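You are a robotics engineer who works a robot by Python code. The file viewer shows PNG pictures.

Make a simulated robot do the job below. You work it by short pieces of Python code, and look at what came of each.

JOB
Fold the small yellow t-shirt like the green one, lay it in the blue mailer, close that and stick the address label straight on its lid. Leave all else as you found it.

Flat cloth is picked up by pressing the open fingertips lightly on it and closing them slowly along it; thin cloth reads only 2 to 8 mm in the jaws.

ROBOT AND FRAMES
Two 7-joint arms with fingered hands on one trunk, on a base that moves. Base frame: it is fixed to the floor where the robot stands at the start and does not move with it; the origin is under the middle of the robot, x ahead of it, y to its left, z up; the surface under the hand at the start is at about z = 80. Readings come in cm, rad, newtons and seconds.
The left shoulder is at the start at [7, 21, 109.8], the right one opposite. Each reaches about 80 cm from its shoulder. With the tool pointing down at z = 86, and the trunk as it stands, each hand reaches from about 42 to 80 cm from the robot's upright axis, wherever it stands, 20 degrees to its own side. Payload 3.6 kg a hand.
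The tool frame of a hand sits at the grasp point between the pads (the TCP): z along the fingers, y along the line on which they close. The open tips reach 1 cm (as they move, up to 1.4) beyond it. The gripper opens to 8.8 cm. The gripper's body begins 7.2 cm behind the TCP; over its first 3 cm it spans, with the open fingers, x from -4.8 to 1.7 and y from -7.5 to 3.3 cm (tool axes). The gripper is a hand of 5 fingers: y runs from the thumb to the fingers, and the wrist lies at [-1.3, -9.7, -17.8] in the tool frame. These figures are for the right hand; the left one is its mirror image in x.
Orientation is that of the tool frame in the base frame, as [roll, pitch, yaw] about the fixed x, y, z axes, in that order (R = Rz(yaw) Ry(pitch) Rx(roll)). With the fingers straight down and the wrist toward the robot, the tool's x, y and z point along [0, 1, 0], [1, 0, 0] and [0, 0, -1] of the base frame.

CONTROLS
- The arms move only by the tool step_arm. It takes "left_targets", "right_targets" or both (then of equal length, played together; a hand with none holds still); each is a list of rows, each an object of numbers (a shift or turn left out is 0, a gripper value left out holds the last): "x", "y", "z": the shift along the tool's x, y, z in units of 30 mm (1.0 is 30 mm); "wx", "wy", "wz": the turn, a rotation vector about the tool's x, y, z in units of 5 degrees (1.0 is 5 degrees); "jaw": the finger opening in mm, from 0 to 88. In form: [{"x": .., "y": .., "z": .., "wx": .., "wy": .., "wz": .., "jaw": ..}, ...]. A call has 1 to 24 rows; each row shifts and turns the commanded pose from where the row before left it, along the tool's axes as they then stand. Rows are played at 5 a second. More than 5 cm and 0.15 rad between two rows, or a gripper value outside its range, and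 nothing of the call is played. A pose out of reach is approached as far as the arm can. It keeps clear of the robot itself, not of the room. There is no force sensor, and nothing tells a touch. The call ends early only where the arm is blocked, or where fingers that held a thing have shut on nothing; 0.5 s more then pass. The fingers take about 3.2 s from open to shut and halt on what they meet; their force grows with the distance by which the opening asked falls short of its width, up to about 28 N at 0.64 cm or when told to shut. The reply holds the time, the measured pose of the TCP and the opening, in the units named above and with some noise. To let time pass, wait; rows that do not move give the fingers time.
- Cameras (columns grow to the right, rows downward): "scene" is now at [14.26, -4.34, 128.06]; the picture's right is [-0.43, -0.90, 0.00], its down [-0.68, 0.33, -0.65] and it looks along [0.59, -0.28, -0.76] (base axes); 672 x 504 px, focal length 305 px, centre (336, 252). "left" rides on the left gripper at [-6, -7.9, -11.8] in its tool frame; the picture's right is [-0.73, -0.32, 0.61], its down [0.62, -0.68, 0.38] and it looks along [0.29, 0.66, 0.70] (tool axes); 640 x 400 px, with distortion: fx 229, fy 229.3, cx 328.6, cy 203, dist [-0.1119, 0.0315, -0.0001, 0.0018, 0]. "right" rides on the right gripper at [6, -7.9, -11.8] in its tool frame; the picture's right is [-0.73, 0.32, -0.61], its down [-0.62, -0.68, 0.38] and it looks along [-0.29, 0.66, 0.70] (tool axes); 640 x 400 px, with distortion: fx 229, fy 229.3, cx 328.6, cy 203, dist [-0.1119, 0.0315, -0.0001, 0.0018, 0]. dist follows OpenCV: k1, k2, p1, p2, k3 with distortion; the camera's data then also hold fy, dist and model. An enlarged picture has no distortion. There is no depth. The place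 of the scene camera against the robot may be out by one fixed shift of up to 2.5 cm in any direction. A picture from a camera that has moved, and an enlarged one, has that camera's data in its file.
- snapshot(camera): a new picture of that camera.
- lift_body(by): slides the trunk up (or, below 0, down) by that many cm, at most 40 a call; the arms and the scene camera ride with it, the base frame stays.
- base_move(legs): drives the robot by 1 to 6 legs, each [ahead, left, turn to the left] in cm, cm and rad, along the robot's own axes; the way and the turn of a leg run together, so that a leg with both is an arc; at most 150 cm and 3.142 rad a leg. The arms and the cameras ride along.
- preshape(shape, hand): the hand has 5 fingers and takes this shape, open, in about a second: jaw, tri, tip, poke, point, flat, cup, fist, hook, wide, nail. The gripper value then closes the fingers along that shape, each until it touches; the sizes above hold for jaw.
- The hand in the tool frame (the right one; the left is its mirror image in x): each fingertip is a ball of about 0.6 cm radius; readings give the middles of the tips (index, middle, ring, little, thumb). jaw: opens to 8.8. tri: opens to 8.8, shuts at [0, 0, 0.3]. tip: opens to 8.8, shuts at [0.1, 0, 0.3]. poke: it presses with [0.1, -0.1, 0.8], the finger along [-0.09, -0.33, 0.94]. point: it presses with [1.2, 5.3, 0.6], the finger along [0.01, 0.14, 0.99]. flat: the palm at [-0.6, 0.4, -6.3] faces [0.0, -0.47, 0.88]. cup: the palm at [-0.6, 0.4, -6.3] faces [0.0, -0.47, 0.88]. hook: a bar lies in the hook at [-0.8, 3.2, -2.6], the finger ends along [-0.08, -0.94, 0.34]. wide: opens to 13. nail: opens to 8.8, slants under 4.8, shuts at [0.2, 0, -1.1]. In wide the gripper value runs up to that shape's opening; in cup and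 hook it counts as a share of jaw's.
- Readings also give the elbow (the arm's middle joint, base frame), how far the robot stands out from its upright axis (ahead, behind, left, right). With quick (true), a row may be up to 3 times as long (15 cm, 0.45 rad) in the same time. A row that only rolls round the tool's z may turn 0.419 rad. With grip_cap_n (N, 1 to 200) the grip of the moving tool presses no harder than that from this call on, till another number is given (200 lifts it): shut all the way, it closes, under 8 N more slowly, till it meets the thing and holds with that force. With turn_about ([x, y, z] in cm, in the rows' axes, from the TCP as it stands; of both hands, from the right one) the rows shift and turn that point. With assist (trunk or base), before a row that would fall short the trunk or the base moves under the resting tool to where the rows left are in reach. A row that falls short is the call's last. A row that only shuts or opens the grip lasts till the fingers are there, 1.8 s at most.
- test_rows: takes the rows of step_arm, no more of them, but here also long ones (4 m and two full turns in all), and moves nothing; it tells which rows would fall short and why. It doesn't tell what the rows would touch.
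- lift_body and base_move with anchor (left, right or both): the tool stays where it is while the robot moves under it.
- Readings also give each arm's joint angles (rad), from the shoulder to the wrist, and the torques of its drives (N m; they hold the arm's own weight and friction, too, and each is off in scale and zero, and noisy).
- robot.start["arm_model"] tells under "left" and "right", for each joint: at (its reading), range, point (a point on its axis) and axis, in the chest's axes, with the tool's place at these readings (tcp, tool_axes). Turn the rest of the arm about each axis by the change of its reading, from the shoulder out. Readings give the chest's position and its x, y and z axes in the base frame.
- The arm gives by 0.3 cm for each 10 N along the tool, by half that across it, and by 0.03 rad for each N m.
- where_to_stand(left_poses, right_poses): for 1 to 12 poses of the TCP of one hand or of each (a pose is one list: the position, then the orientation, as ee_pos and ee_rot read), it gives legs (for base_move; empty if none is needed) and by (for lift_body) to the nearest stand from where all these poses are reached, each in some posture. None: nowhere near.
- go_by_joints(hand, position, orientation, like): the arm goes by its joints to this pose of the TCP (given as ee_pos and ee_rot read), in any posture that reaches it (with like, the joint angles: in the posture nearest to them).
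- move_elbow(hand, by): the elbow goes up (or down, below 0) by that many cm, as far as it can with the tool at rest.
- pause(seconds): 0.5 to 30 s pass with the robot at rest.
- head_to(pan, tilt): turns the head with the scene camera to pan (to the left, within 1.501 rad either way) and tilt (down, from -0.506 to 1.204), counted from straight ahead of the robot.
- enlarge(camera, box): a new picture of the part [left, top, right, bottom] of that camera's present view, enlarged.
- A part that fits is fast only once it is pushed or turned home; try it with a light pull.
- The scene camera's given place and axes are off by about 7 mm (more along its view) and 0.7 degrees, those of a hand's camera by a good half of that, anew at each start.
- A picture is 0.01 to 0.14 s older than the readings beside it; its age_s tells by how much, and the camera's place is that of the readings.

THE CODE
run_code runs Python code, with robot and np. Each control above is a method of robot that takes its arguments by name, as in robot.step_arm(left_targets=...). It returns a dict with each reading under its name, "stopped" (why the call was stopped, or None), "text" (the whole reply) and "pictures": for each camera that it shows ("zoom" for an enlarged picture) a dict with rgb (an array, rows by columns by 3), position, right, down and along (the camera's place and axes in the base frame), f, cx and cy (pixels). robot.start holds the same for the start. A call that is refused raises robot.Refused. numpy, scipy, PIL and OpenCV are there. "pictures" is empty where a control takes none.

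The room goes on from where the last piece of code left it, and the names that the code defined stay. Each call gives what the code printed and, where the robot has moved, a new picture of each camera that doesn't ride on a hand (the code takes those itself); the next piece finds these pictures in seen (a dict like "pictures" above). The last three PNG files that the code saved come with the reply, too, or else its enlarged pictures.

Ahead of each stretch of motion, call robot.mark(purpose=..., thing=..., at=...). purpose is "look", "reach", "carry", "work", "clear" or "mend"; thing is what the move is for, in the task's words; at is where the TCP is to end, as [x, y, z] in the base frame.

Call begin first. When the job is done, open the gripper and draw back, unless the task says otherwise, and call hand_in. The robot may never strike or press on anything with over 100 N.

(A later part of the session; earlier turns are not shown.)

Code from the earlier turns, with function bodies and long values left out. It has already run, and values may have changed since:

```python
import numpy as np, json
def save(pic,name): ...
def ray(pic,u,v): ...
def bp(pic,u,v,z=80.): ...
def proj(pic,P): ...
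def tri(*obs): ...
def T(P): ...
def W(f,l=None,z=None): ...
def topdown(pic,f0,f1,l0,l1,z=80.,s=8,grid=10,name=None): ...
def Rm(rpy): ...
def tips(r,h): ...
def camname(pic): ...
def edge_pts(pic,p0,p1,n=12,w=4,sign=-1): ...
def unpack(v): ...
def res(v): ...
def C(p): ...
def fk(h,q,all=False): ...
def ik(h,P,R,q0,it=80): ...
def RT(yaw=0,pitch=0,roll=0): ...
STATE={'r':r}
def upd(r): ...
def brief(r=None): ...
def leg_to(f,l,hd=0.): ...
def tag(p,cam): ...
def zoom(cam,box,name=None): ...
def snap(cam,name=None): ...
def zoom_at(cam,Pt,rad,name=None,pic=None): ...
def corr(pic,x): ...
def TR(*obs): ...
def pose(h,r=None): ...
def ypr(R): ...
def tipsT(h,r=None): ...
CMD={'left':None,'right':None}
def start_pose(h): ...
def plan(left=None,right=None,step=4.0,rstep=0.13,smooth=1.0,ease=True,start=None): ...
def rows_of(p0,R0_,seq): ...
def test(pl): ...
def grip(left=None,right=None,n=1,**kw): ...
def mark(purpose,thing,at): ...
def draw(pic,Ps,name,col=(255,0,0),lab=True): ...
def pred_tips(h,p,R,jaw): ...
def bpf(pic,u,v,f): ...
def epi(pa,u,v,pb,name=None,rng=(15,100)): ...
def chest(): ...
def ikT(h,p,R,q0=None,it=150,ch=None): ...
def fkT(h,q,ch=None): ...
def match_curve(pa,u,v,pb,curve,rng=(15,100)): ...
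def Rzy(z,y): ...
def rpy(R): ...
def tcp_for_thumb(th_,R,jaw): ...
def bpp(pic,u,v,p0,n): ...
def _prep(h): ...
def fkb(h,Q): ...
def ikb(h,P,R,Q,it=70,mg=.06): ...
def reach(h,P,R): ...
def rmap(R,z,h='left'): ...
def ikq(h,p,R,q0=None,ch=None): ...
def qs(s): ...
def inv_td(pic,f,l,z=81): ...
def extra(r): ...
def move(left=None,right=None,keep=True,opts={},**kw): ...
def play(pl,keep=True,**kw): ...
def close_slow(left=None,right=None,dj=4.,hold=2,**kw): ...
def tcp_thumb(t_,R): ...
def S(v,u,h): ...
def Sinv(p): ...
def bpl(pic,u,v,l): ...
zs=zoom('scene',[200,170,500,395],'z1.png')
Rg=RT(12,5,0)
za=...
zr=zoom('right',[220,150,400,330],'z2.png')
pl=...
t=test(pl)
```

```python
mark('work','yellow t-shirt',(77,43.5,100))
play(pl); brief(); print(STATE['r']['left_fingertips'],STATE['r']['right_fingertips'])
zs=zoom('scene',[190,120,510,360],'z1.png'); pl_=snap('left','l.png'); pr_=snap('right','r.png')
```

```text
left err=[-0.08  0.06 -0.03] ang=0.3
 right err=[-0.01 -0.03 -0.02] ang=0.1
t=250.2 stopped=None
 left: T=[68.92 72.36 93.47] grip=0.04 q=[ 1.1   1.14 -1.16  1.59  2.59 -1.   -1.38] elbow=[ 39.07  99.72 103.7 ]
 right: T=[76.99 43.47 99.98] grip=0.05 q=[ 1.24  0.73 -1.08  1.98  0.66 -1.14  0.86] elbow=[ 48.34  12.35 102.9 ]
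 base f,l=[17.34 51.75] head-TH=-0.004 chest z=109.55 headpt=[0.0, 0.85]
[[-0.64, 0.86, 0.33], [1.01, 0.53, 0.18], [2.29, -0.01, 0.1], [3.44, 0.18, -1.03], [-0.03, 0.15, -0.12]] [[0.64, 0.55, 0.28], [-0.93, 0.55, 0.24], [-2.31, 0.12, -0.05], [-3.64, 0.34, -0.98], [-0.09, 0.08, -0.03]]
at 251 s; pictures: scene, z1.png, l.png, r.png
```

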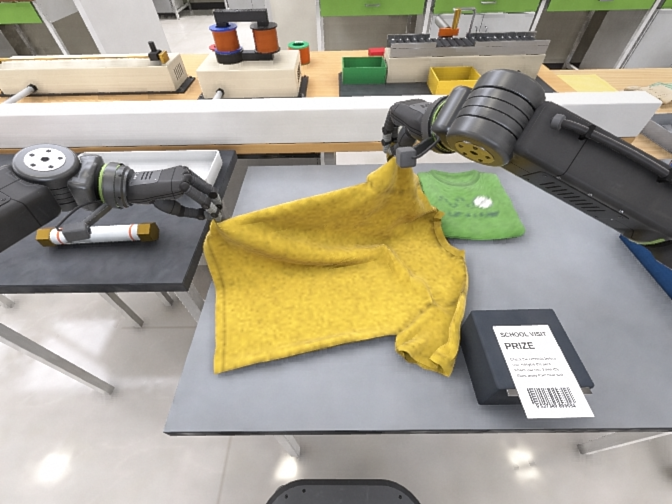

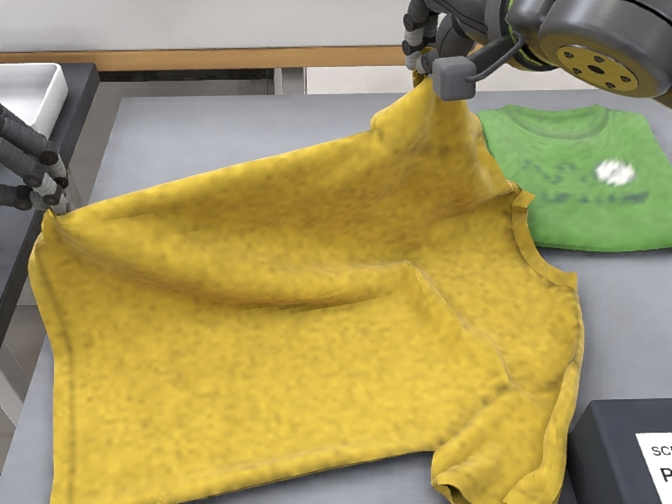

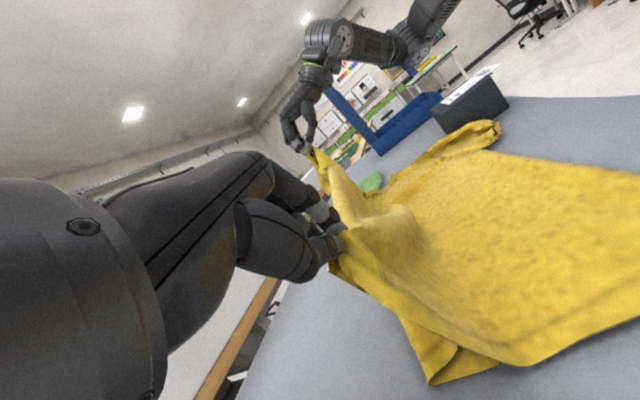

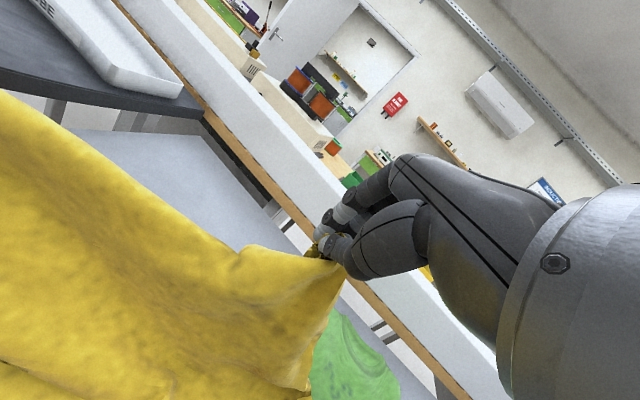

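```python
zl=zoom('left',[310,220,600,400],'z2.png')
for (u,v) in [(430,385),(497,367),(530,365),(580,338),(635,322)]:
    print((u,v),T(bp(C(pl_),u,v,80.4)),bpl(pl_,u,v,73.5))
for (u,v) in [(330,268),(395,312),(418,355),(350,250)]: print((u,v),bpl(pl_,u,v,73.5))
for (u,v) in [(30,262),(52,335),(55,400),(55,500)]: print('scene',(u,v),T(bp(C(zs),u,v,80.6)),bpl(zs,u,v,73.8))
print('armpit',TR((zs,372,130),(pr_,240,254)))
print('collar far',T(bp(C(zs),525,195,82)),'near',T(bp(C(zs),578,275,81.3)))
```

```text
(430, 385) [70.56 74.48 80.4 ] [71.52 73.5  78.55]
(497, 367) [65.53 74.28 80.4 ] [65.88 73.5  78.94]
(530, 365) [63.67 74.57 80.4 ] [63.95 73.5  78.36]
(580, 338) [60.57 73.7  80.4 ] [60.56 73.5  80.06]
(635, 322) [58.1  73.35 80.4 ] [58.14 73.5  80.65]
(330, 268) [69.64 73.5  92.92]
(395, 312) [68.6  73.5  87.64]
(418, 355) [69.99 73.5  82.74]
(350, 250) [67.67 73.5  93.26]
scene (30, 262) [74.64 79.95 80.6 ] [65.39 73.8  90.71]
scene (52, 335) [65.81 75.46 80.6 ] [63.46 73.8  83.85]
scene (55, 400) [59.24 73.49 80.6 ] [59.62 73.8  79.94]
scene (55, 500) [50.87 71.32 80.6 ] [53.22 73.8  74.71]
armpit (array([76.15, 47.18, 94.58]), [0.01, 0.01])
collar far [81.88 30.36 82.  ] near [71.56 27.56 81.3 ]
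at 251 s; pictures: z2.png
```

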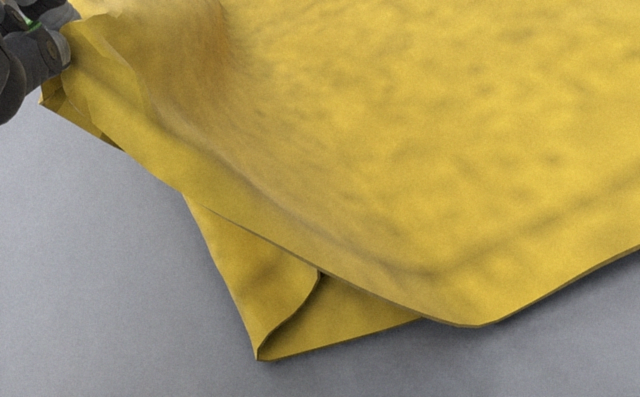

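```python
Lw=[((72,72.4,97),RT(-80,35,0),0),((75.8,72.4,94.5),RT(-80,35,0),0),((70.5,72.3,91.5),RT(-75,42,0),0),((66,72,87),RT(-72,48,0),0),((64.0,71.8,83.6),RT(-70,50,0),0)]
Rw=[((79.5,43.6,99),RT(18,22,0),0),((83,43.5,94.5),RT(15,20,0),0),((77,43,91.5),RT(15,32,0),0),((72,42.7,87),RT(15,42,0),0),((69.6,42.4,83.3),RT(15,46,0),0)]
pl=plan(left=Lw,right=Rw,step=2.0)
t=test(pl); print(t['text'][:700])
for p,R,j in Lw: print('cam',np.array(p)+R@np.array([-6,-7.9,-11.8]),'wrist',np.array(p)+R@np.array([1.3,-9.7,-17.8]),'thumb base',np.array(p)+R@np.array([-1.7,-7.5,-7.2]))
for p,R,j in Rw: print('camR',np.array(p)+R@np.array([6,-7.9,-11.8]),'wrist',np.array(p)+R@np.array([-1.3,-9.7,-17.8]),'thumb base',np.array(p)+R@np.array([0,-7.5,-7.2]))
print([ (j['range']) for j in robot.start['arm_model']['left']['joints']] if 'joints' in robot.start['arm_model']['left'] else robot.start['arm_model']['left'])
```

```text
every row is in reach
left fingertips at the last pose, as now bent (base frame): [[87.7, 36.8, 84.0], [89.4, 37.1, 83.9], [90.7, 37.4, 83.5], [92.0, 38.0, 84.4], [88.4, 37.6, 83.7]]
right fingertips at the last pose, as now bent (base frame): [[81.8, 9.2, 83.5], [81.5, 7.7, 83.5], [80.7, 6.4, 83.4], [79.9, 5.2, 84.2], [81.1, 8.7, 83.4]]
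every row is in reach
left fingertips at the last pose, as now bent (base frame): [[87.7, 36.8, 84.0], [89.4, 37.1, 83.9], [90.7, 37.4, 83.5], [92.0, 38.0, 84.4], [88.4, 37.6, 83.7]]
right fingertips at the last pose, as now bent (base frame): [[81.8, 9.2, 83.5], [81.5, 7.7, 83.5], [80.7, 6.4, 83.4], [79.9, 5.2, 84.2], [81.1, 8.7, 83.4]]
cam [ 63.79  84.4  102.13] wrist [ 70.13  90.51 106.02] thumb base [68.54 82.22 98.6 ]
cam [67.59 84.4  99.63] wrist [ 73.93  90.51 103.52] thumb base [72.34 82.22 96.1 ]
cam [61.14 84.04 94.98] wrist [66.81 91.1  98.24] thumb base [66.17 81.9  91.83]
cam [55.95 83.51 89.02] wrist [61.14 91.16 91.7 ] thumb base [61.18 81.34 86.24]
cam [53.53 83.01 85.13] wrist [58.43 90.92 87.61] thumb base [58.87 80.93 82.48]
camR [ 66.48  45.68 106.98] wrist [ 65.01  37.52 111.87] thumb base [ 70.32  40.62 102.87]
camR [ 70.38  46.33 102.89] wrist [ 68.65  38.31 107.91] thumb base [73.81 41.04 98.7 ]
camR [62.94 45.44 97.32] wrist [ 60.28  37.17 101.46] thumb base [67.17 40.37 93.63]
camR [57.15 44.93 90.48] wrist [53.87 36.5  93.74] thumb base [61.96 40.01 87.33]
camR [54.55 44.58 85.81] wrist [51.06 36.09 88.69] thumb base [59.56 39.71 82.91]
{'at': [2.16997, 0.8875, -1.96472, 1.96175, 1.36834, -1.18613, 1.11928], 'range': [[-1.15192, 2.96706], [-0.40143, 2.56563], [-2.56563, 2.56563], [0.03491, 2.51327], [-2.86234, 2.86234], [-1.41372, 1.41372], [-3.00197, 3.00197]], 'point': [[6.73, 14.26, 0.03], [6.73, 21.05, 0.03], [11.52, 28.19, 3.31], [25.05, 43.15, 11.24], [32.46, 36.82, 11.8], [43.32, 20.29, 10.74], [46.64, 20.28, 6.35]], 'axis': [[0.0, -1.0, 0.0002], [-0.566, 0.0002, 0.8244], [-0.5205, -0.7756, -0.3571], [0.2772, 0.2421, -0.9298], [-0.5484, 0.8345, 0.0538], [-0.7171, -0.4362, -0.5436], [-0.6045, 0.0011, 0.7966]], 'slides': [False, False, False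, False, False, False, False], 'tcp': [53.06, 19.01, -7.01], 'tool_axes': [[0.0007, 1.0, -0.0008], [1.0, -0.0007, 0.0034], [0.0034, -0.0008, -1.0]]}
at 251 s; pictures: scene
```

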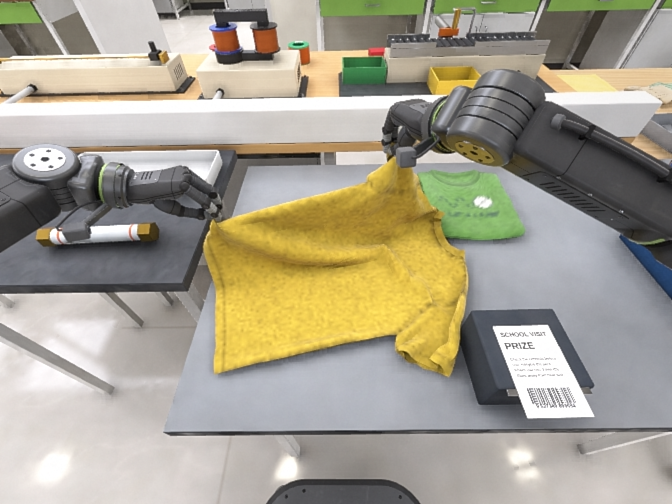

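```python
Lw=[((72,72.4,97),RT(-82,22,15),0),((75.8,72.4,94.5),RT(-84,12,25),0),((70.5,72.3,91.5),RT(-84,6,42),0),((66,72,87),RT(-84,3,52),0),((64.0,71.8,83.6),RT(-84,0,56),0)]
Rw=[((79.5,43.6,99),RT(18,20,0),0),((83,43.5,94.5),RT(15,18,0),0),((77,43,91.5),RT(12,22,0),0),((72,42.7,87),RT(10,26,0),0),((69.6,42.4,83.3),RT(8,27,0),0)]
pl=plan(left=Lw,right=Rw,step=2.0)
t=test(pl); print(t['text'][:700])
q=None
for p,R,j in Lw:
    q,e,E=ikq('left',p,R,q); print('cam',np.array(p)+R@np.array([-6,-7.9,-11.8]),'wrist',np.array(p)+R@np.array([1.3,-9.7,-17.8]),'tb',np.array(p)+R@np.array([-1.7,-7.5,-7.2]),'el',E,q,e)
q=None
for p,R,j in Rw:
    q,e,E=ikq('right',p,R,q); print('camR',np.array(p)+R@np.array([6,-7.9,-11.8]),'wrist',np.array(p)+R@np.array([-1.3,-9.7,-17.8]),'el',E,q,e)
```

```text
every row is in reach
left fingertips at the last pose, as now bent (base frame): [[88.1, 36.8, 82.8], [89.0, 36.9, 84.3], [89.7, 37.2, 85.5], [89.4, 37.1, 87.1], [88.3, 37.6, 83.7]]
right fingertips at the last pose, as now bent (base frame): [[81.8, 9.0, 83.3], [81.4, 7.6, 83.3], [80.4, 6.4, 83.3], [79.8, 5.3, 84.3], [81.1, 8.6, 83.3]]
every row is in reach
left fingertips at the last pose, as now bent (base frame): [[88.1, 36.8, 82.8], [89.0, 36.9, 84.3], [89.7, 37.2, 85.5], [89.4, 37.1, 87.1], [88.3, 37.6, 83.7]]
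right fingertips at the last pose, as now bent (base frame): [[81.8, 9.0, 83.3], [81.4, 7.6, 83.3], [80.4, 6.4, 83.3], [79.8, 5.3, 84.3], [81.1, 8.6, 83.3]]
cam [ 61.7   82.07 103.17] wrist [ 66.52  87.34 109.62] tb [ 67.22  81.22 100.23] el [ 40.11  99.65 106.58] [ 1.32  1.13 -1.24  1.69  2.23 -0.89 -1.17] 0.0
cam [ 64.45  80.68 100.84] wrist [ 68.14  84.62 108.8 ] tb [70.35 80.42 98.62] el [ 42.31  98.26 106.63] [ 1.36  1.05 -1.32  1.65  1.98 -0.82 -1.17] 0.0
cam [57.34 79.32 95.4 ] wrist [ 58.45  82.22 104.51] tb [63.63 79.52 94.91] el [ 36.51 101.44 106.82] [ 1.31  1.27 -1.45  2.08  1.38 -0.49 -0.83] 0.0
cam [52.24 78.62 89.12] wrist [51.77 80.87 98.46] tb [58.52 78.91 89.7 ] el [ 33.13 102.41 105.13] [ 1.03  1.36 -1.41  2.28  0.53 -0.38 -0.28] 0.0
cam [50.11 78.28 85.22] wrist [49.03 79.98 94.63] tb [56.33 78.54 86.22] el [ 32.29 102.31 103.35] [ 0.8   1.35 -1.34  2.32  0.09 -0.41 -0.05] 0.0
camR [ 66.75  45.77 107.39] wrist [ 65.44  37.67 112.41] el [ 49.98  14.53 103.48] [ 1.29  0.65 -1.11  1.82  0.72 -1.17  0.8 ] 0.0
camR [ 70.67  46.41 103.28] wrist [ 69.11  38.43 108.43] el [ 50.81  16.58 101.98] [ 1.25  0.57 -1.15  1.64  0.66 -1.09  0.79] 0.0
camR [64.26 46.43 99.48] wrist [ 61.95  38.47 104.37] el [47.79 13.42 99.29] [ 1.11  0.69 -1.18  1.95  0.42 -1.17  1.04] 0.0
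camR [58.87 46.48 94.14] wrist [55.96 38.55 98.75] el [44.61 11.75 96.12] [ 0.94  0.76 -1.23  2.13  0.13 -1.21  1.21] 0.0
camR [56.49 46.62 90.23] wrist [53.22 38.79 94.76] el [42.77 11.51 94.04] [ 0.83  0.77 -1.27  2.17 -0.05 -1.23  1.3 ] 0.0
at 251 s; pictures: scene
```

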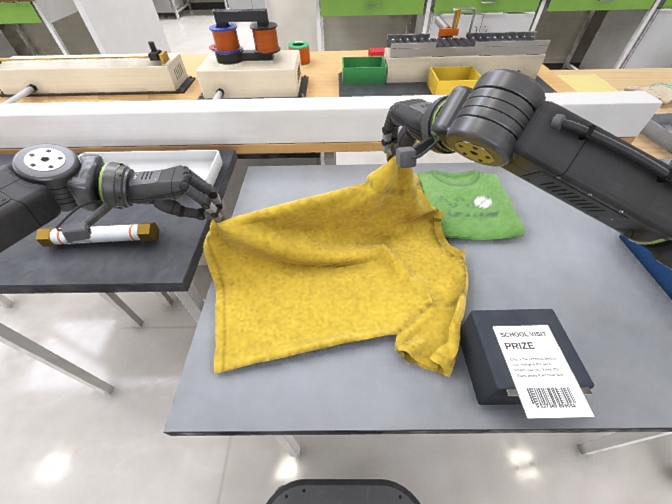

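```python
mark('work','yellow t-shirt',(69.6,42.4,83.3))
move(left=Lw[:2],right=Rw[:2],step=2.0); brief()
zs=zoom('scene',[190,120,510,360],'z1.png'); pl_=snap('left','l.png'); pr_=snap('right','r.png')
```

```text
left err=[-0.1  -0.02  0.  ] ang=0.2
 right err=[-0.    0.01  0.  ] ang=0.2
t=253.1 stopped=None
 left: T=[75.7  72.38 94.5 ] grip=0.02 q=[ 1.38  1.06 -1.34  1.67  1.99 -0.81 -1.16] elbow=[ 41.99  98.44 107.  ]
 right: T=[83.   43.51 94.5 ] grip=0.05 q=[ 1.25  0.58 -1.16  1.65  0.67 -1.1   0.8 ] elbow=[ 50.76  16.36 102.2 ]
 base f,l=[17.34 51.76] head-TH=-0.004 chest z=109.58 headpt=[0.0, 0.85]
at 253 s; pictures: scene, z1.png, l.png, r.png
```

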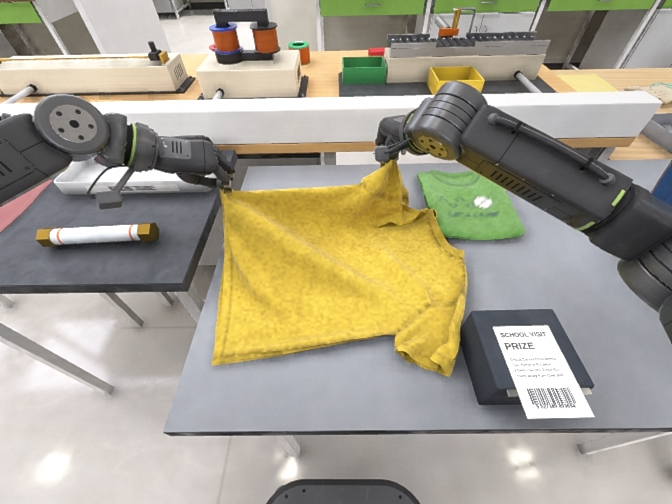

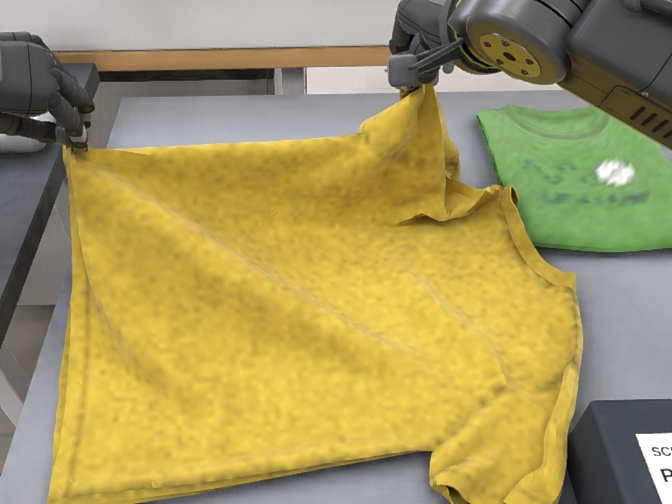

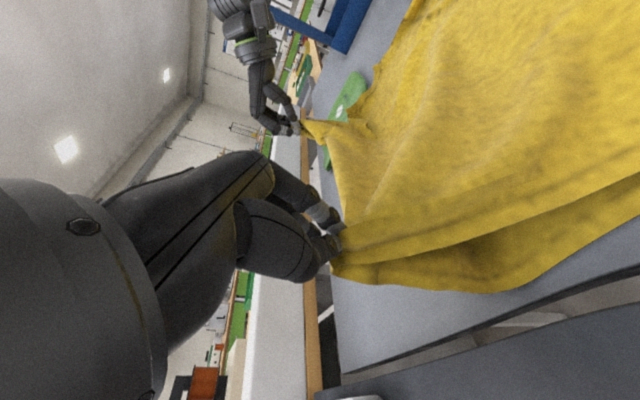

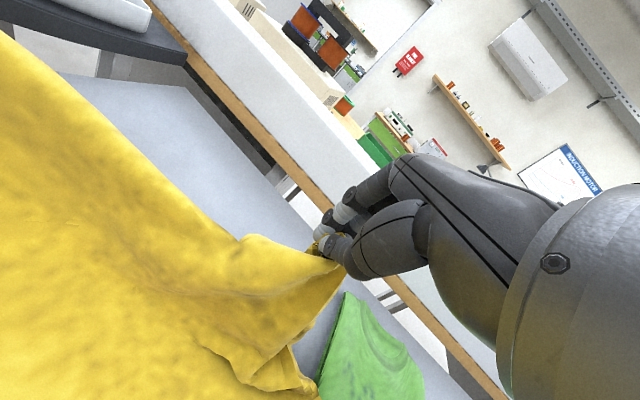

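```python
pts=[(333,268),(350,280),(385,284),(430,288),(470,292),(500,292),(520,286),(560,262),(600,238),(635,218)]
for (u,v) in pts: print((u,v),T(bp(C(pl_),u,v,80.3)),bpl(pl_,u,v,73.5),bpl(pl_,u,v,75))
print('near corner',T(bp(C(seen['scene']),213,363,80.6)),T(bp(C(zs),432,452,80.8)))
print('armpit',TR((zs,360,133),(pr_,237,240)))
print('far shoulder', TR((zs,448,180),(pr_,293,345)), TR((zs,512,187),(pr_,317,398)))
```

```text
(333, 268) [102.33  58.24  80.3 ] [76.47 73.5  94.44] [73.92 75.   95.83]
(350, 280) [96.71 63.44 80.3 ] [77.77 73.5  92.48] [74.94 75.   94.29]
(385, 284) [88.15 68.01 80.3 ] [77.79 73.5  89.4 ] [74.96 75.   91.88]
(430, 288) [81.23 71.62 80.3 ] [77.71 73.5  84.7 ] [74.9  75.   88.21]
(470, 292) [77.13 73.85 80.3 ] [77.79 73.5  79.22] [74.96 75.   83.92]
(500, 292) [74.68 74.92 80.3 ] [77.25 73.5  74.97] [74.53 75.   80.6 ]
(520, 286) [73.06 75.15 80.3 ] [75.67 73.5  73.84] [73.3  75.   79.71]
(560, 262) [69.88 74.86 80.3 ] [71.14 73.5  75.26] [69.75 75.   80.82]
(600, 238) [67.34 74.57 80.3 ] [67.8  73.5  76.54] [67.15 75.   81.83]
(635, 218) [65.59 74.32 80.3 ] [65.69 73.5  77.55] [65.5  75.   82.61]
Traceback (most recent call last):
  File "code152", line 3, in <module>
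    print('near corner',T(bp(C(seen['scene']),213,363,80.6)),T(bp(C(zs),432,452,80.8)))
                             ~^^^^^^^^^^^^^^^
  File "code10", line 4, in C
    def C(p): return corr(p,X)
                     ~~~~^^^^^
  File "code16", line 13, in corr
    c=pic['cam']; k={'scene':3,'left':9,'right':15}[c]
      ~~~^^^^^^^
KeyError: 'cam'
at 253 s; pictures: none, as the robot has not moved
```

```python
Lw=[((77.2,72.4,92.3),RT(-84,8,30),0),((73,72.3,90),RT(-84,5,44),0),((69.3,72,86.5),RT(-84,2,54),0),((67.5,71.8,83.8),RT(-84,0,57),0)]
Rw=[((83.2,43.5,93.3),RT(15,18,0),0),((77.5,43,91),RT(12,19,0),0),((72.3,42.7,87),RT(8,20,0),0),((69.6,42.4,83.8),RT(6,20,0),0)]
pl=plan(left=Lw,right=Rw,step=2.0)
t=test(pl); print(t['text'][:100])
q=None;q2=None
for (p,R,j),(p2,R2,j2) in zip(Lw,Rw):
    q,e,E=ikq('left',p,R,q); q2,e2,E2=ikq('right',p2,R2,q2)
    print('cam',np.array(p)+R@np.array([-6,-7.9,-11.8]),'tb',np.array(p)+R@np.array([-1.7,-7.5,-7.2]),'el',E,'| wristR',np.array(p2)+R2@np.array([-1.3,-9.7,-17.8]),E2)
if 'every row is in reach' in t['text']:
    play(pl); brief()
    zs=zoom('scene',[200,170,500,395],'z1.png'); pl_=snap('left','l.png'); pr_=snap('right','r.png')
```

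```text
every row is in reach
left fingertips at the last pose, as now bent (base frame): [[91.3, 35.4, 82.9], [92.2, 35.5, 84.5], [92.9, 35.8, 85.6], [92.6, 35.7, 87.2], [91.5, 36.1, 83.8]]
right fingertips at the last pose, as now bent (base frame): [[81.9, 9.0, 83.7], [81.4, 7.6, 83.7], [80.4, 6.4, 83.8], [79.8, 5.3, 84.8], [81.1, 8.6, 83.9]]
every row is in reach
left fingertips at the last pose, as now bent (base frame): [[91.3, 35.4, 82.9
cam [65.24 80.02 98.35] tb [71.3  80.   96.59] el [ 42.83  97.92 106.44] | wristR [ 69.31  38.43 107.23] [ 50.72  16.6  101.59]
cam [59.69 79.19 93.62] tb [65.99 79.43 93.33] el [ 38.28 100.62 106.27] | wristR [ 63.13  38.62 104.67] [48.33 13.92 99.68]
cam [55.47 78.56 88.3 ] tb [61.72 78.84 89.09] el [ 35.25 101.55 103.97] | wristR [ 57.43  39.3  100.41] [46.   12.62 97.07]
cam [53.58 78.28 85.19] tb [59.79 78.53 86.3 ] el [ 34.12 101.53 102.21] | wristR [54.62 39.52 97.21] [44.47 12.18 95.33]
 left err=[-0.12 -0.05 -0.03] ang=0.1
 right err=[-0.06 -0.08 -0.01] ang=0.2
t=255.9 stopped=None
 left: T=[67.38 71.75 83.77] grip=0.02 q=[ 0.78  1.27 -1.25  2.22  0.24 -0.4  -0.21] elbow=[ 33.74 101.41 102.  ]
 right: T=[69.54 42.32 83.79] grip=0.05 q=[ 0.9   0.75 -1.27  2.16  0.14 -1.33  1.27] elbow=[44.31 12.   95.3 ]
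 base f,l=[17.34 51.75] head-TH=-0.004 chest z=109.67 headpt=[0.0, 0.85]
at 256 s; pictures: scene, z1.png, l.png, r.png
```

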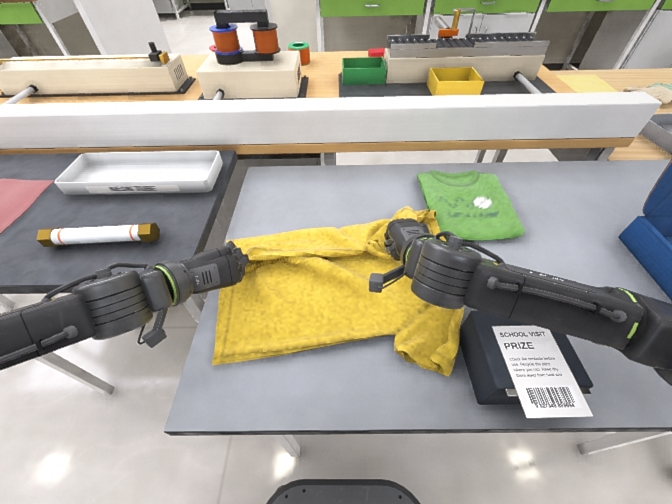

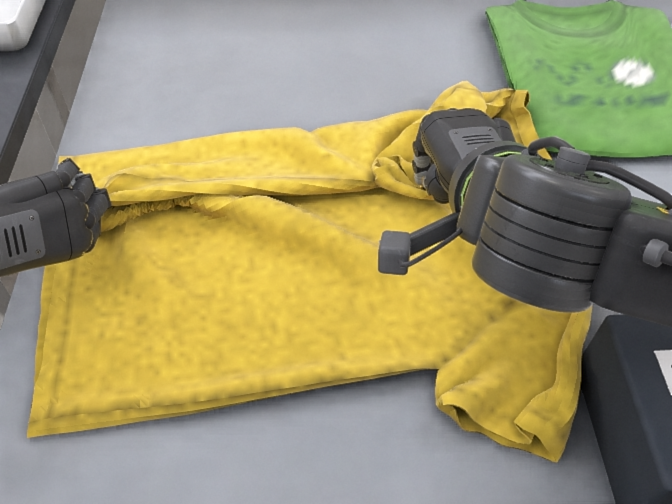

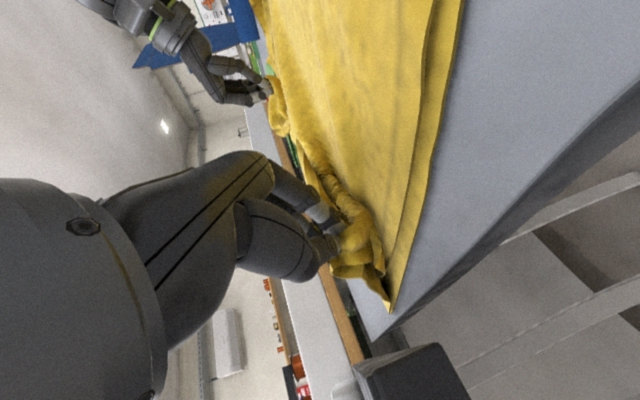

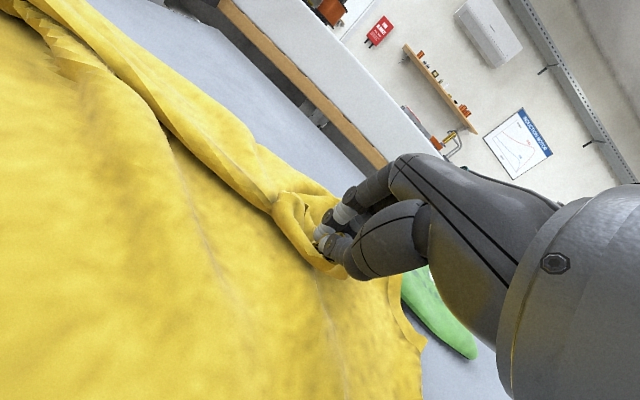

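```python
im=topdown(C(zs),40,95,20,80,z=81.5,s=14,grid=5,name='td.png')
za=zoom('scene',[350,195,450,270],'z1.png'); zr=zoom('right',[230,150,430,330],'z2.png')
```

```text
at 256 s; pictures: td.png, z1.png, z2.png
```

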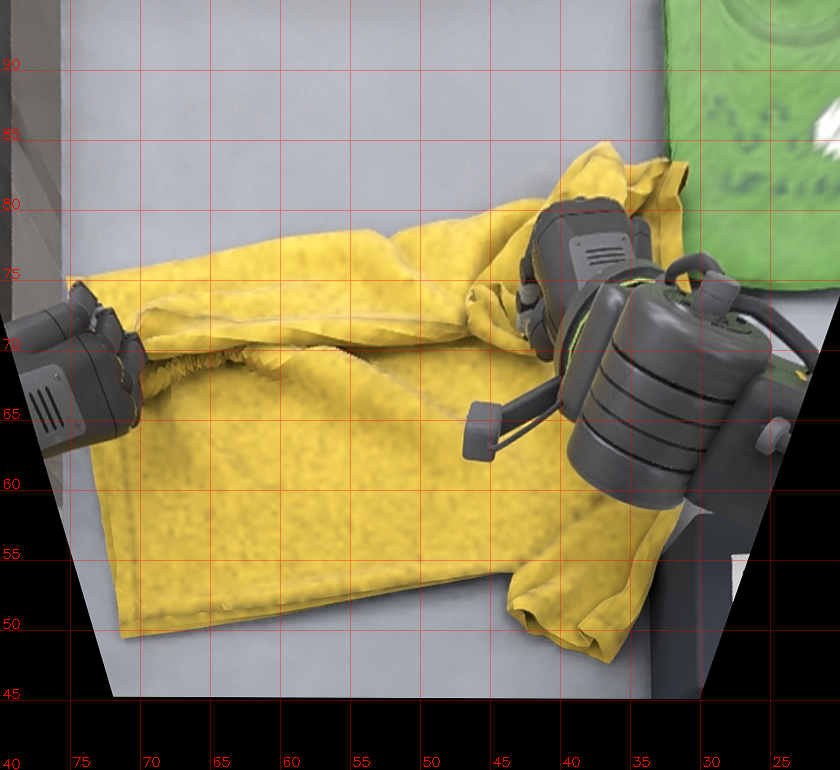

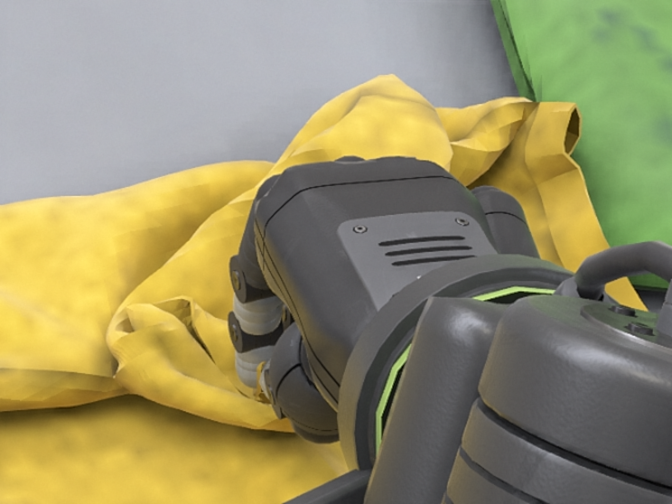

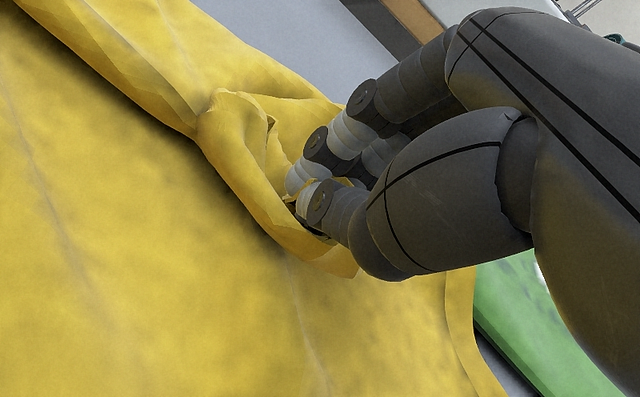

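```python
RL=CMD['left'][1]; RR=CMD['right'][1]
mark('work','yellow t-shirt',(66.8,42.8,83.0))
move(left=[((66.6,71.8,83.2),RL,0)],right=[((66.8,42.8,83.0),RR,0)],step=1.5); brief()
mark('clear','yellow t-shirt',(60,43,93))
pl=plan(left=[((66.5,71.8,83.5),RL,24),((65.3,71.8,87),RT(-80,2,48),30),((60,70,93),RT(-35,5,15),30)],
        right=[((66.7,42.8,83.6),RR,24),((66,42.8,87),RT(6,17,0),30),((62,43,94),RT(5,12,0),30)],step=[0.15,2,3])
t=test(pl); print(t['text'][:100])
if 'every row is in reach' in t['text']:
    play(pl); brief()
    zs=zoom('scene',[200,170,500,395],'z1.png'); pl_=snap('left','l.png'); pr_=snap('right','r.png')
```

```text
left err=[-0.06 -0.08  0.01] ang=0.2
 right err=[-0.   -0.13 -0.01] ang=0.2
t=257.0 stopped=None
 left: T=[66.54 71.72 83.21] grip=0.02 q=[ 0.73  1.28 -1.23  2.24  0.18 -0.4  -0.17] elbow=[ 33.21 101.6  101.8 ]
 right: T=[66.8  42.67 82.99] grip=0.05 q=[ 0.85  0.76 -1.28  2.24  0.07 -1.38  1.3 ] elbow=[43.32 11.76 94.4 ]
 base f,l=[17.34 51.75] head-TH=-0.004 chest z=109.67 headpt=[0.0, 0.85]
every row is in reach
left fingertips at the last pose, as now bent (base frame): [[84.0, 36.9, 92.5], [85.2, 38.0, 93.1], [86.0, 39.1, 93.5], [86.8, 39.4, 94.9], [84.2, 37.7, 93.1]]
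right fingertips at the last pose, as now bent (base frame): [[75.3, 12.9, 93.9], [74.8, 11.4, 93.9], [73.7, 10.3, 94.1], [73.3, 9.1, 95.1], [74.5, 12.5, 94.2]]
every row is in reach
left fingertips at the last pose, as now bent (base frame): [[84.0, 36.9, 92.5
 left err=[ 0.12 -0.06  0.03] ang=0.3
 right err=[ 0.   -0.1   0.03] ang=0.2
t=261.2 stopped=None
 left: T=[60.12 69.94 93.03] grip=2.95 q=[ 1.1   1.18 -1.06  2.51  0.89 -1.32  0.63] elbow=[ 38.14 100.28 104.5 ]
 right: T=[62.   42.9  94.03] grip=2.97 q=[ 1.89  0.75 -1.9   2.45  0.76 -1.41  1.75] elbow=[ 48.06  12.   116.4 ]
 base f,l=[17.34 51.76] head-TH=-0.004 chest z=109.72 headpt=[0.0, 0.85]
at 261 s; pictures: scene, z1.png, l.png, r.png
```

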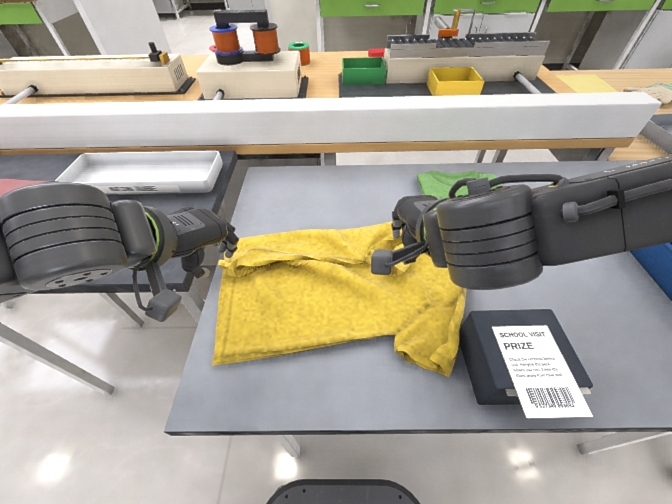

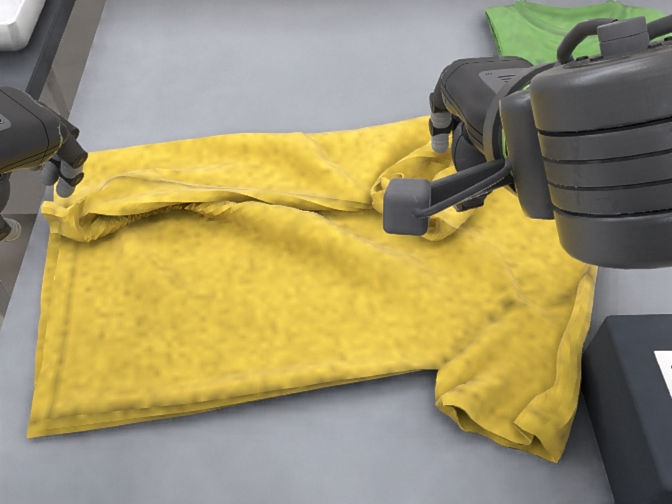

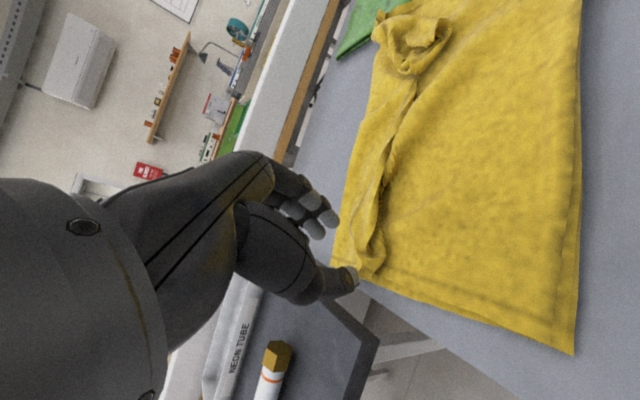

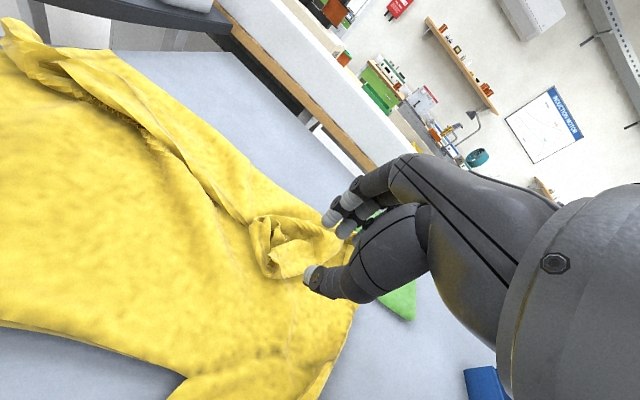

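```python
za=zoom('scene',[380,315,470,383],'z1.png'); zl=zoom('left',[480,260,640,380],'z2.png'); zh=zoom('scene',[205,320,285,380],'z3.png')
print(T(C(pr_)['position']),T(C(pl_)['position']))
```

```text
[ 51.33  48.09 103.66] [ 48.36  67.74 102.08]
at 261 s; pictures: z1.png, z2.png, z3.png
```

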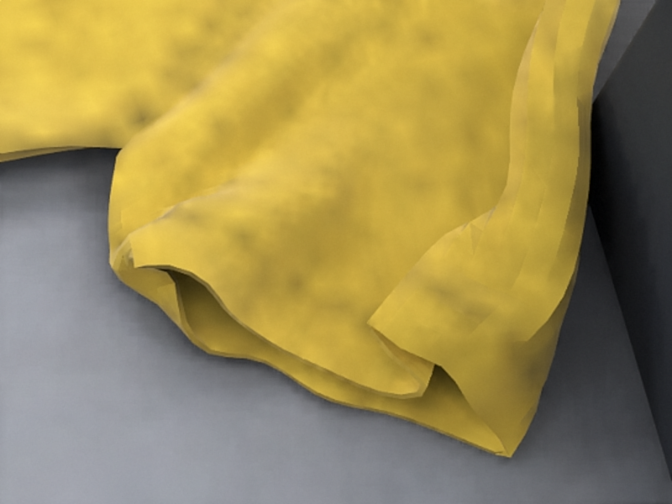

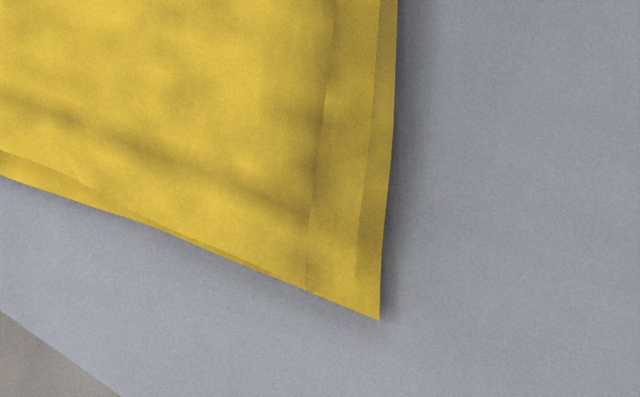

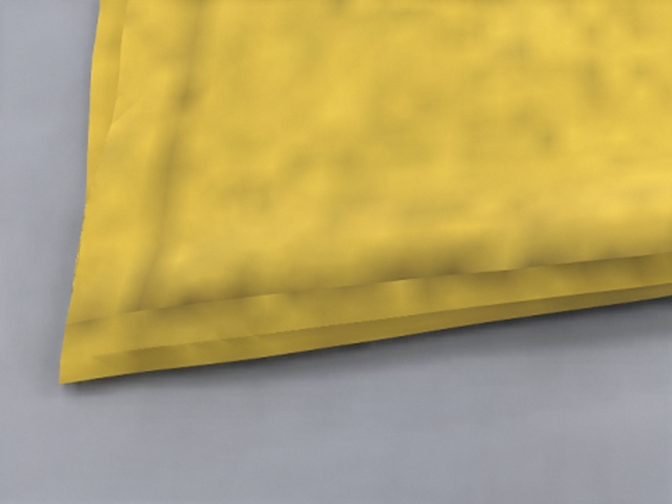

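```python
print('corner',TR((zh,60,383),(zl,380,320)))
print('seam@hem',TR((zh,66,325),(zl,305,290)))
for (u,v) in [(357,240),(368,140),(378,30)]: print('top line',match_curve(zl,u,v,zh,[(95,357),(260,335),(450,310),(670,281)],rng=(15,40)))
for (u,v) in [(385,230),(392,130),(398,20)]: print('low line',match_curve(zl,u,v,zh,[(60,383),(260,355),(450,327),(670,296)],rng=(15,40)))
for (u,v) in [(312,200),(325,100),(335,20)]: print('seam line',match_curve(zl,u,v,zh,[(66,325),(260,295),(450,275),(670,252)],rng=(15,40)))
for nm,(u,v) in dict(tip=(510,457),toprim=(368,322),mid=(420,392),low=(112,265),lowtop=(133,267),botrim=(330,400)).items():
    print(nm,[T(bp(C(za),u,v,z)) for z in (80.4,82)])
print(STATE['r']['text'][-1500:])
```

```text
corner (array([49.93, 71.88, 80.12]), [0.03, 0.03])
seam@hem (array([50.91, 71.97, 80.36]), [0.02, 0.02])
top line (array([50.47, 70.61, 80.14]), array([137.31, 351.36]), np.float64(0.2))
top line (array([50.66, 68.63, 80.33]), array([243.08, 337.26]), np.float64(0.5))
top line (array([50.91, 66.42, 80.47]), array([362.31, 321.54]), np.float64(1.8))
low line (array([50.19, 70.21, 79.99]), array([157.44, 369.36]), np.float64(0.7))
low line (array([50.44, 68.28, 80.  ]), array([264.87, 354.28]), np.float64(1.7))
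low line (array([50.73, 66.09, 80.17]), array([381.79, 337.05]), np.float64(1.4))
seam line (array([51.15, 70.19, 80.38]), array([165.49, 309.62]), np.float64(1.3))
seam line (array([51.3 , 68.13, 80.81]), array([269.74, 293.97]), np.float64(1.4))
seam line (array([51.48, 66.46, 80.75]), array([362.31, 284.23]), np.float64(0.5))
tip [array([47.96, 36.14, 80.4 ]), array([47.42, 36.69, 82.  ])]
toprim [array([50.7 , 38.42, 80.4 ]), array([50.08, 38.88, 82.  ])]
mid [array([49.26, 37.65, 80.4 ]), array([48.68, 38.14, 82.  ])]
low [array([51.96, 43.56, 80.4 ]), array([51.29, 43.85, 82.  ])]
lowtop [array([51.91, 43.12, 80.4 ]), array([51.24, 43.42, 82.  ])]
botrim [array([49.1, 39.5, 80.4]), array([48.53, 39.93, 82.  ])]
time: 261.2
left_ee_pos: [84.17, 37.7, 93.03]
left_ee_rot: [3.055, -0.257, 0.544]
left_grip_width: 2.95
left_shape: jaw
left_fingertips: [[-0.49, 2.02, 0.34], [0.99, 2.14, 0.3], [2.32, 2.26, 0.13], [3.6, 2.24, -0.98], [-0.06, -2.1, 0.18]]
left_joint angles: [1.096, 1.176, -1.056, 2.513, 0.885, -1.318, 0.627]
left_joint torques: [5.23, 2.41, 6.05, 0.76, -0.45, 0.35, 0.01]
left_elbow: [77.2, 74.5, 104.5]
right_ee_pos: [74.37, 12.43, 94.03]
right_ee_rot: [2.93, 0.0, 1.22]
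right_grip_width: 2.97
right_shape: jaw
right_fingertips: [[0.49, 2.07, 0.33], [-0.93, 2.12, 0.35], [-2.35, 2.1, 0.0], [-3.66, 2.32, -0.93], [-0.04, -2.18, 0.17]]
right_joint angles: [1.885, 0.747, -1.899, 2.447, 0.759, -1.405, 1.752]
right_joint torques: [10.69, -0.96, 5.01, -0.61, -0.55, -0.17, -0.02]
right_elbow: [48.6, -9.6, 116.4]
left joints allow a turn about the tool's z of: [3.665, 0.0]
right joints allow a turn about the tool's z of: [1.92, -1.047]
trunk travel left (down, up): [-63.2, 30.8]
robot x, y, heading: [37.72, 39.46, -0.444]
stands out: [49.0, 27.0, 55.0, 47.0]
chest position: [38.4, 39.43, 109.72]
chest axes: [[0.9034, -0.4288, -0.0024], [0.4288, 0.9034, -0.0004], [0.0023, -0.0007, 1.0]]
head pan, tilt: [0.0, 0.85]
at 261 s; pictures: none, as the robot has not moved
```

```python
c0,Rc0=chest(); print(c0)
def chk(h,poses,df=0,dl=0,dz=0,q=None):
    ch=(c0+np.array([df,dl,dz]),Rc0)
    for p,R in poses:
        q,e,E=ikq(h,p,R,q,ch); print(h,np.round(p,1),'e',e,'q',q,'el',E)
Lp=[((52.6,70.3,81),RT(0,2,0)),((57,70.7,89.5),RT(0,-8,0)),((64.3,71.3,83),RT(5,-35,0))]
Rp=[((52.1,39.8,81),RT(0,2,0)),((62.4,41.4,92),RT(5,-5,0)),((72.6,42.6,84),RT(10,-20,0))]
for df in (-5.5,-7):
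    print(df); chk('left',Lp,df); chk('right',Rp,df)
```

```text
[ 17.96  52.03 109.72]
-5.5
left [52.6 70.3 81. ] e 0.0 q [ 1.16  1.11 -1.62  2.45  0.45 -1.35  1.49] el [ 34.11  99.25 103.16]
left [57.  70.7 89.5] e 0.0 q [ 1.61  1.05 -1.66  2.27  1.06 -1.35  1.28] el [ 37.06  98.21 110.09]
left [64.3 71.3 83. ] e 0.0 q [ 1.55  0.72 -1.75  1.51  1.54 -1.35  0.88] el [ 44.29  91.02 108.75]
right [52.1 39.8 81. ] e 0.0 q [ 1.74  0.71 -2.23  2.43  0.53 -1.33  2.  ] el [ 43.84  12.76 112.12]
right [62.4 41.4 92. ] e 0.0 q [ 2.05  0.65 -2.11  2.04  1.22 -1.04  1.42] el [ 42.82  14.46 120.43]
right [72.6 42.6 84. ] e 0.0 q [ 1.75  0.34 -2.09  1.25  1.69 -0.97  0.72] el [ 48.65  23.12 113.66]
-7
left [52.6 70.3 81. ] e 0.0 q [ 1.07  1.09 -1.49  2.4   0.47 -1.35  1.42] el [ 32.53  98.93 101.85]
left [57.  70.7 89.5] e 0.0 q [ 1.57  1.03 -1.62  2.21  1.07 -1.35  1.24] el [ 36.16  97.78 109.58]
left [64.3 71.3 83. ] e 0.0 q [ 1.55  0.68 -1.75  1.42  1.56 -1.35  0.84] el [ 43.48  90.01 108.68]
right [52.1 39.8 81. ] e 0.0 q [ 1.7   0.73 -2.17  2.38  0.54 -1.31  1.93] el [ 41.99  12.2  111.18]
right [62.4 41.4 92. ] e 0.0 q [ 1.99  0.65 -2.05  1.98  1.22 -1.06  1.36] el [ 41.87  14.42 119.04]
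right [72.6 42.6 84. ] e 0.0 q [ 1.7   0.32 -2.02  1.14  1.67 -1.01  0.65] el [ 47.49  23.86 112.28]
at 261 s; pictures: none, as the robot has not moved
```

```python
mark('reach','yellow t-shirt',(52.1,39.8,81))
r=upd(robot.base_move(legs=[leg_to(11.3,51.75)])); CMD.update(left=None,right=None); brief()
RgL=RT(0,2,0); RgR=RT(-3,2,0)
pl=plan(left=[((52.6,70.3,85),RgL,28)],right=[((52.1,39.9,85.5),RgR,30)],step=3)
t=test(pl); print(t['text'][:100])
if 'every row is in reach' in t['text']:
    play(pl); brief()
    zl=zoom('left',[300,180,520,390],'z1.png'); zr=zoom('right',[120,150,400,400],'z2.png')
```

```text
t=262.5 stopped=None
 left: T=[53.79 70.16 93.13] grip=2.95 q=[ 1.1   1.18 -1.06  2.52  0.88 -1.32  0.63] elbow=[ 31.79 100.38 104.6 ]
 right: T=[55.81 43.12 94.15] grip=2.97 q=[ 1.89  0.75 -1.9   2.45  0.76 -1.41  1.75] elbow=[ 42.12  12.19 116.4 ]
 base f,l=[11.76 52.03] head-TH=0.002 chest z=109.72 headpt=[0.0, 0.85]
every row is in reach
left fingertips at the last pose, as now bent (base frame): [[79.4, 39.8, 84.7], [80.0, 41.1, 84.7], [80.6, 42.3, 84.9], [81.3, 43.5, 86.0], [75.8, 42.1, 84.6]]
right fingertips at the last pose, as now bent (base frame): [[66.3, 13.3, 85.2], [65.7, 12.0, 85.1], [65.0, 10.8, 85.5], [64.5, 9.6, 86.5], [62.3, 14.9, 85.2]]
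every row is in reach
left fingertips at the last pose, as now bent (base frame): [[79.4, 39.8, 84.7
 left err=[ 0.13  0.02 -0.09] ang=0.2
 right err=[ 0.1  -0.05 -0.06] ang=0.1
t=264.4 stopped=None
 left: T=[52.73 70.32 84.91] grip=2.66 q=[ 1.23  1.12 -1.52  2.49  0.6  -1.41  1.44] elbow=[ 33.65  99.49 104.5 ]
 right: T=[52.2  39.85 85.44] grip=2.97 q=[ 1.92  0.69 -2.22  2.47  0.72 -1.34  2.03] elbow=[ 42.86  13.2  116.6 ]
 base f,l=[11.76 52.03] head-TH=0.002 chest z=109.66 headpt=[0.0, 0.85]
at 264 s; pictures: scene, z1.png, z2.png
```

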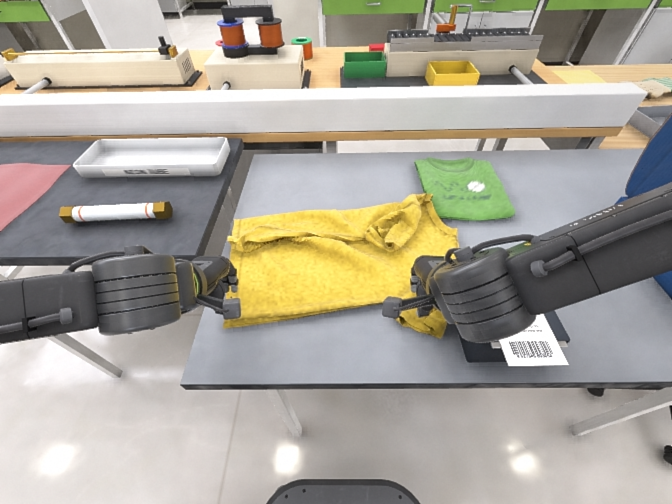

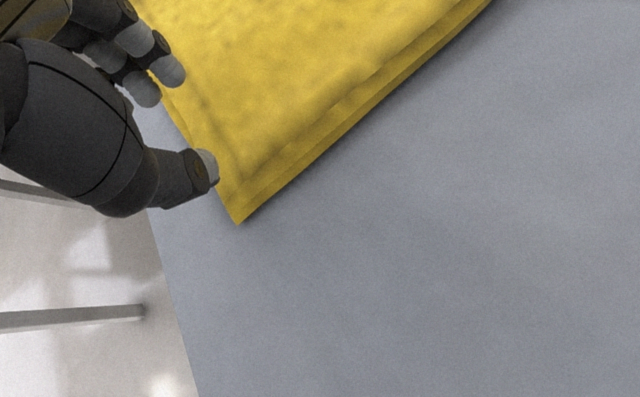

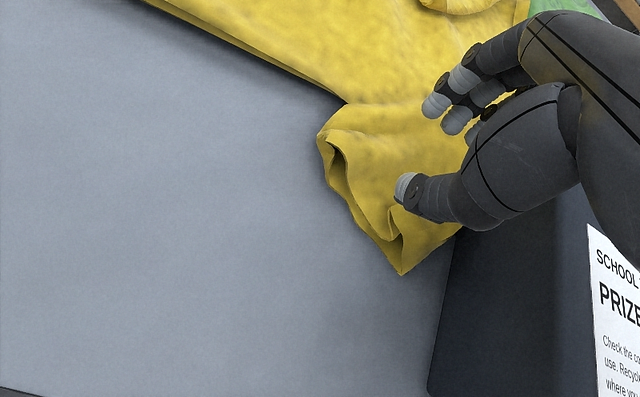

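```python
print('corner',T(bp(C(zl),238,225,80.15)),'edge',T(bp(C(zl),300,172,80.15)),T(bp(C(zl),400,85,80.15)))
for nm,a,b in [('tip',(510,457),(402,276)),('toprim',(368,322),(389,207)),('mid',(420,394),(390,238)),('lowtop',(133,267),(325,138)),('botmid',(215,353),(327,180))]:
    print(nm,TR((za,*a),(zr,*b)))
print('disp corner',T(bp(C(zr),428,390,80)),T(bp(C(zr),455,235,80)))
print(match_curve(zr,362,208,za,[(133,267),(190,272),(240,325),(330,372),(420,394)],rng=(10,30)))
print(match_curve(zr,360,222,za,[(215,353),(270,365),(330,400),(420,425),(510,457)],rng=(10,30)))
```

```text
corner [49.92 71.83 80.15] edge [50.39 68.39 80.15] [51.1  63.37 80.15]
tip (array([48.11, 36.03, 80.16]), [0.07, 0.07])
toprim (array([50.43, 38.66, 81.25]), [0.06, 0.06])
mid (array([49.27, 37.69, 80.61]), [0.12, 0.12])
lowtop (array([50.1 , 43.99, 84.73]), [0.05, 0.05])
botmid (array([53.31, 39.87, 72.26]), [0.13, 0.13])
disp corner [44.38 32.61 80.  ] [51.63 33.02 80.  ]
(array([48.87, 41.05, 83.74]), array([286.15, 349.1 ]), np.float64(0.2))
(array([47.71, 41.75, 85.78]), array([279.23, 370.38]), np.float64(0.0))
at 264 s; pictures: none, as the robot has not moved
```

```python
move(left=[((52.4,70.3,82.2),RgL,28),((52.4,70.3,80.9),RgL,28)],right=[((52.0,39.9,82.5),RgR,30),((52.0,39.9,80.9),RgR,30)],step=[2.2,1.0])
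brief(); print(tipsT('left'),tipsT('right'))
zl=zoom('left',[280,170,440,340],'z1.png'); zr=zoom('right',[220,150,400,330],'z2.png')
```

```text
left err=[ 0.05 -0.04  0.23] ang=0.2
 right err=[0.09 0.01 0.28] ang=0.1
t=265.7 stopped=None
 left: T=[52.45 70.26 81.13] grip=2.75 q=[ 1.13  1.1  -1.58  2.44  0.46 -1.36  1.47] elbow=[ 33.47  99.18 102.8 ]
 right: T=[52.09 39.91 81.18] grip=3.06 q=[ 1.79  0.65 -2.28  2.41  0.57 -1.33  2.09] elbow=[ 44.18  14.15 113.6 ]
 base f,l=[11.76 52.03] head-TH=0.002 chest z=109.74 headpt=[0.0, 0.85]
[[54.38 69.72 80.91]
 [54.51 71.13 80.95]
 [54.58 72.49 81.07]
 [54.67 73.88 82.18]
 [50.52 70.27 80.73]] [[54.19 40.29 80.92]
 [54.14 38.94 80.91]
 [54.06 37.45 81.25]
 [54.18 36.13 82.19]
 [49.93 39.93 80.92]]
at 266 s; pictures: scene, z1.png, z2.png
```

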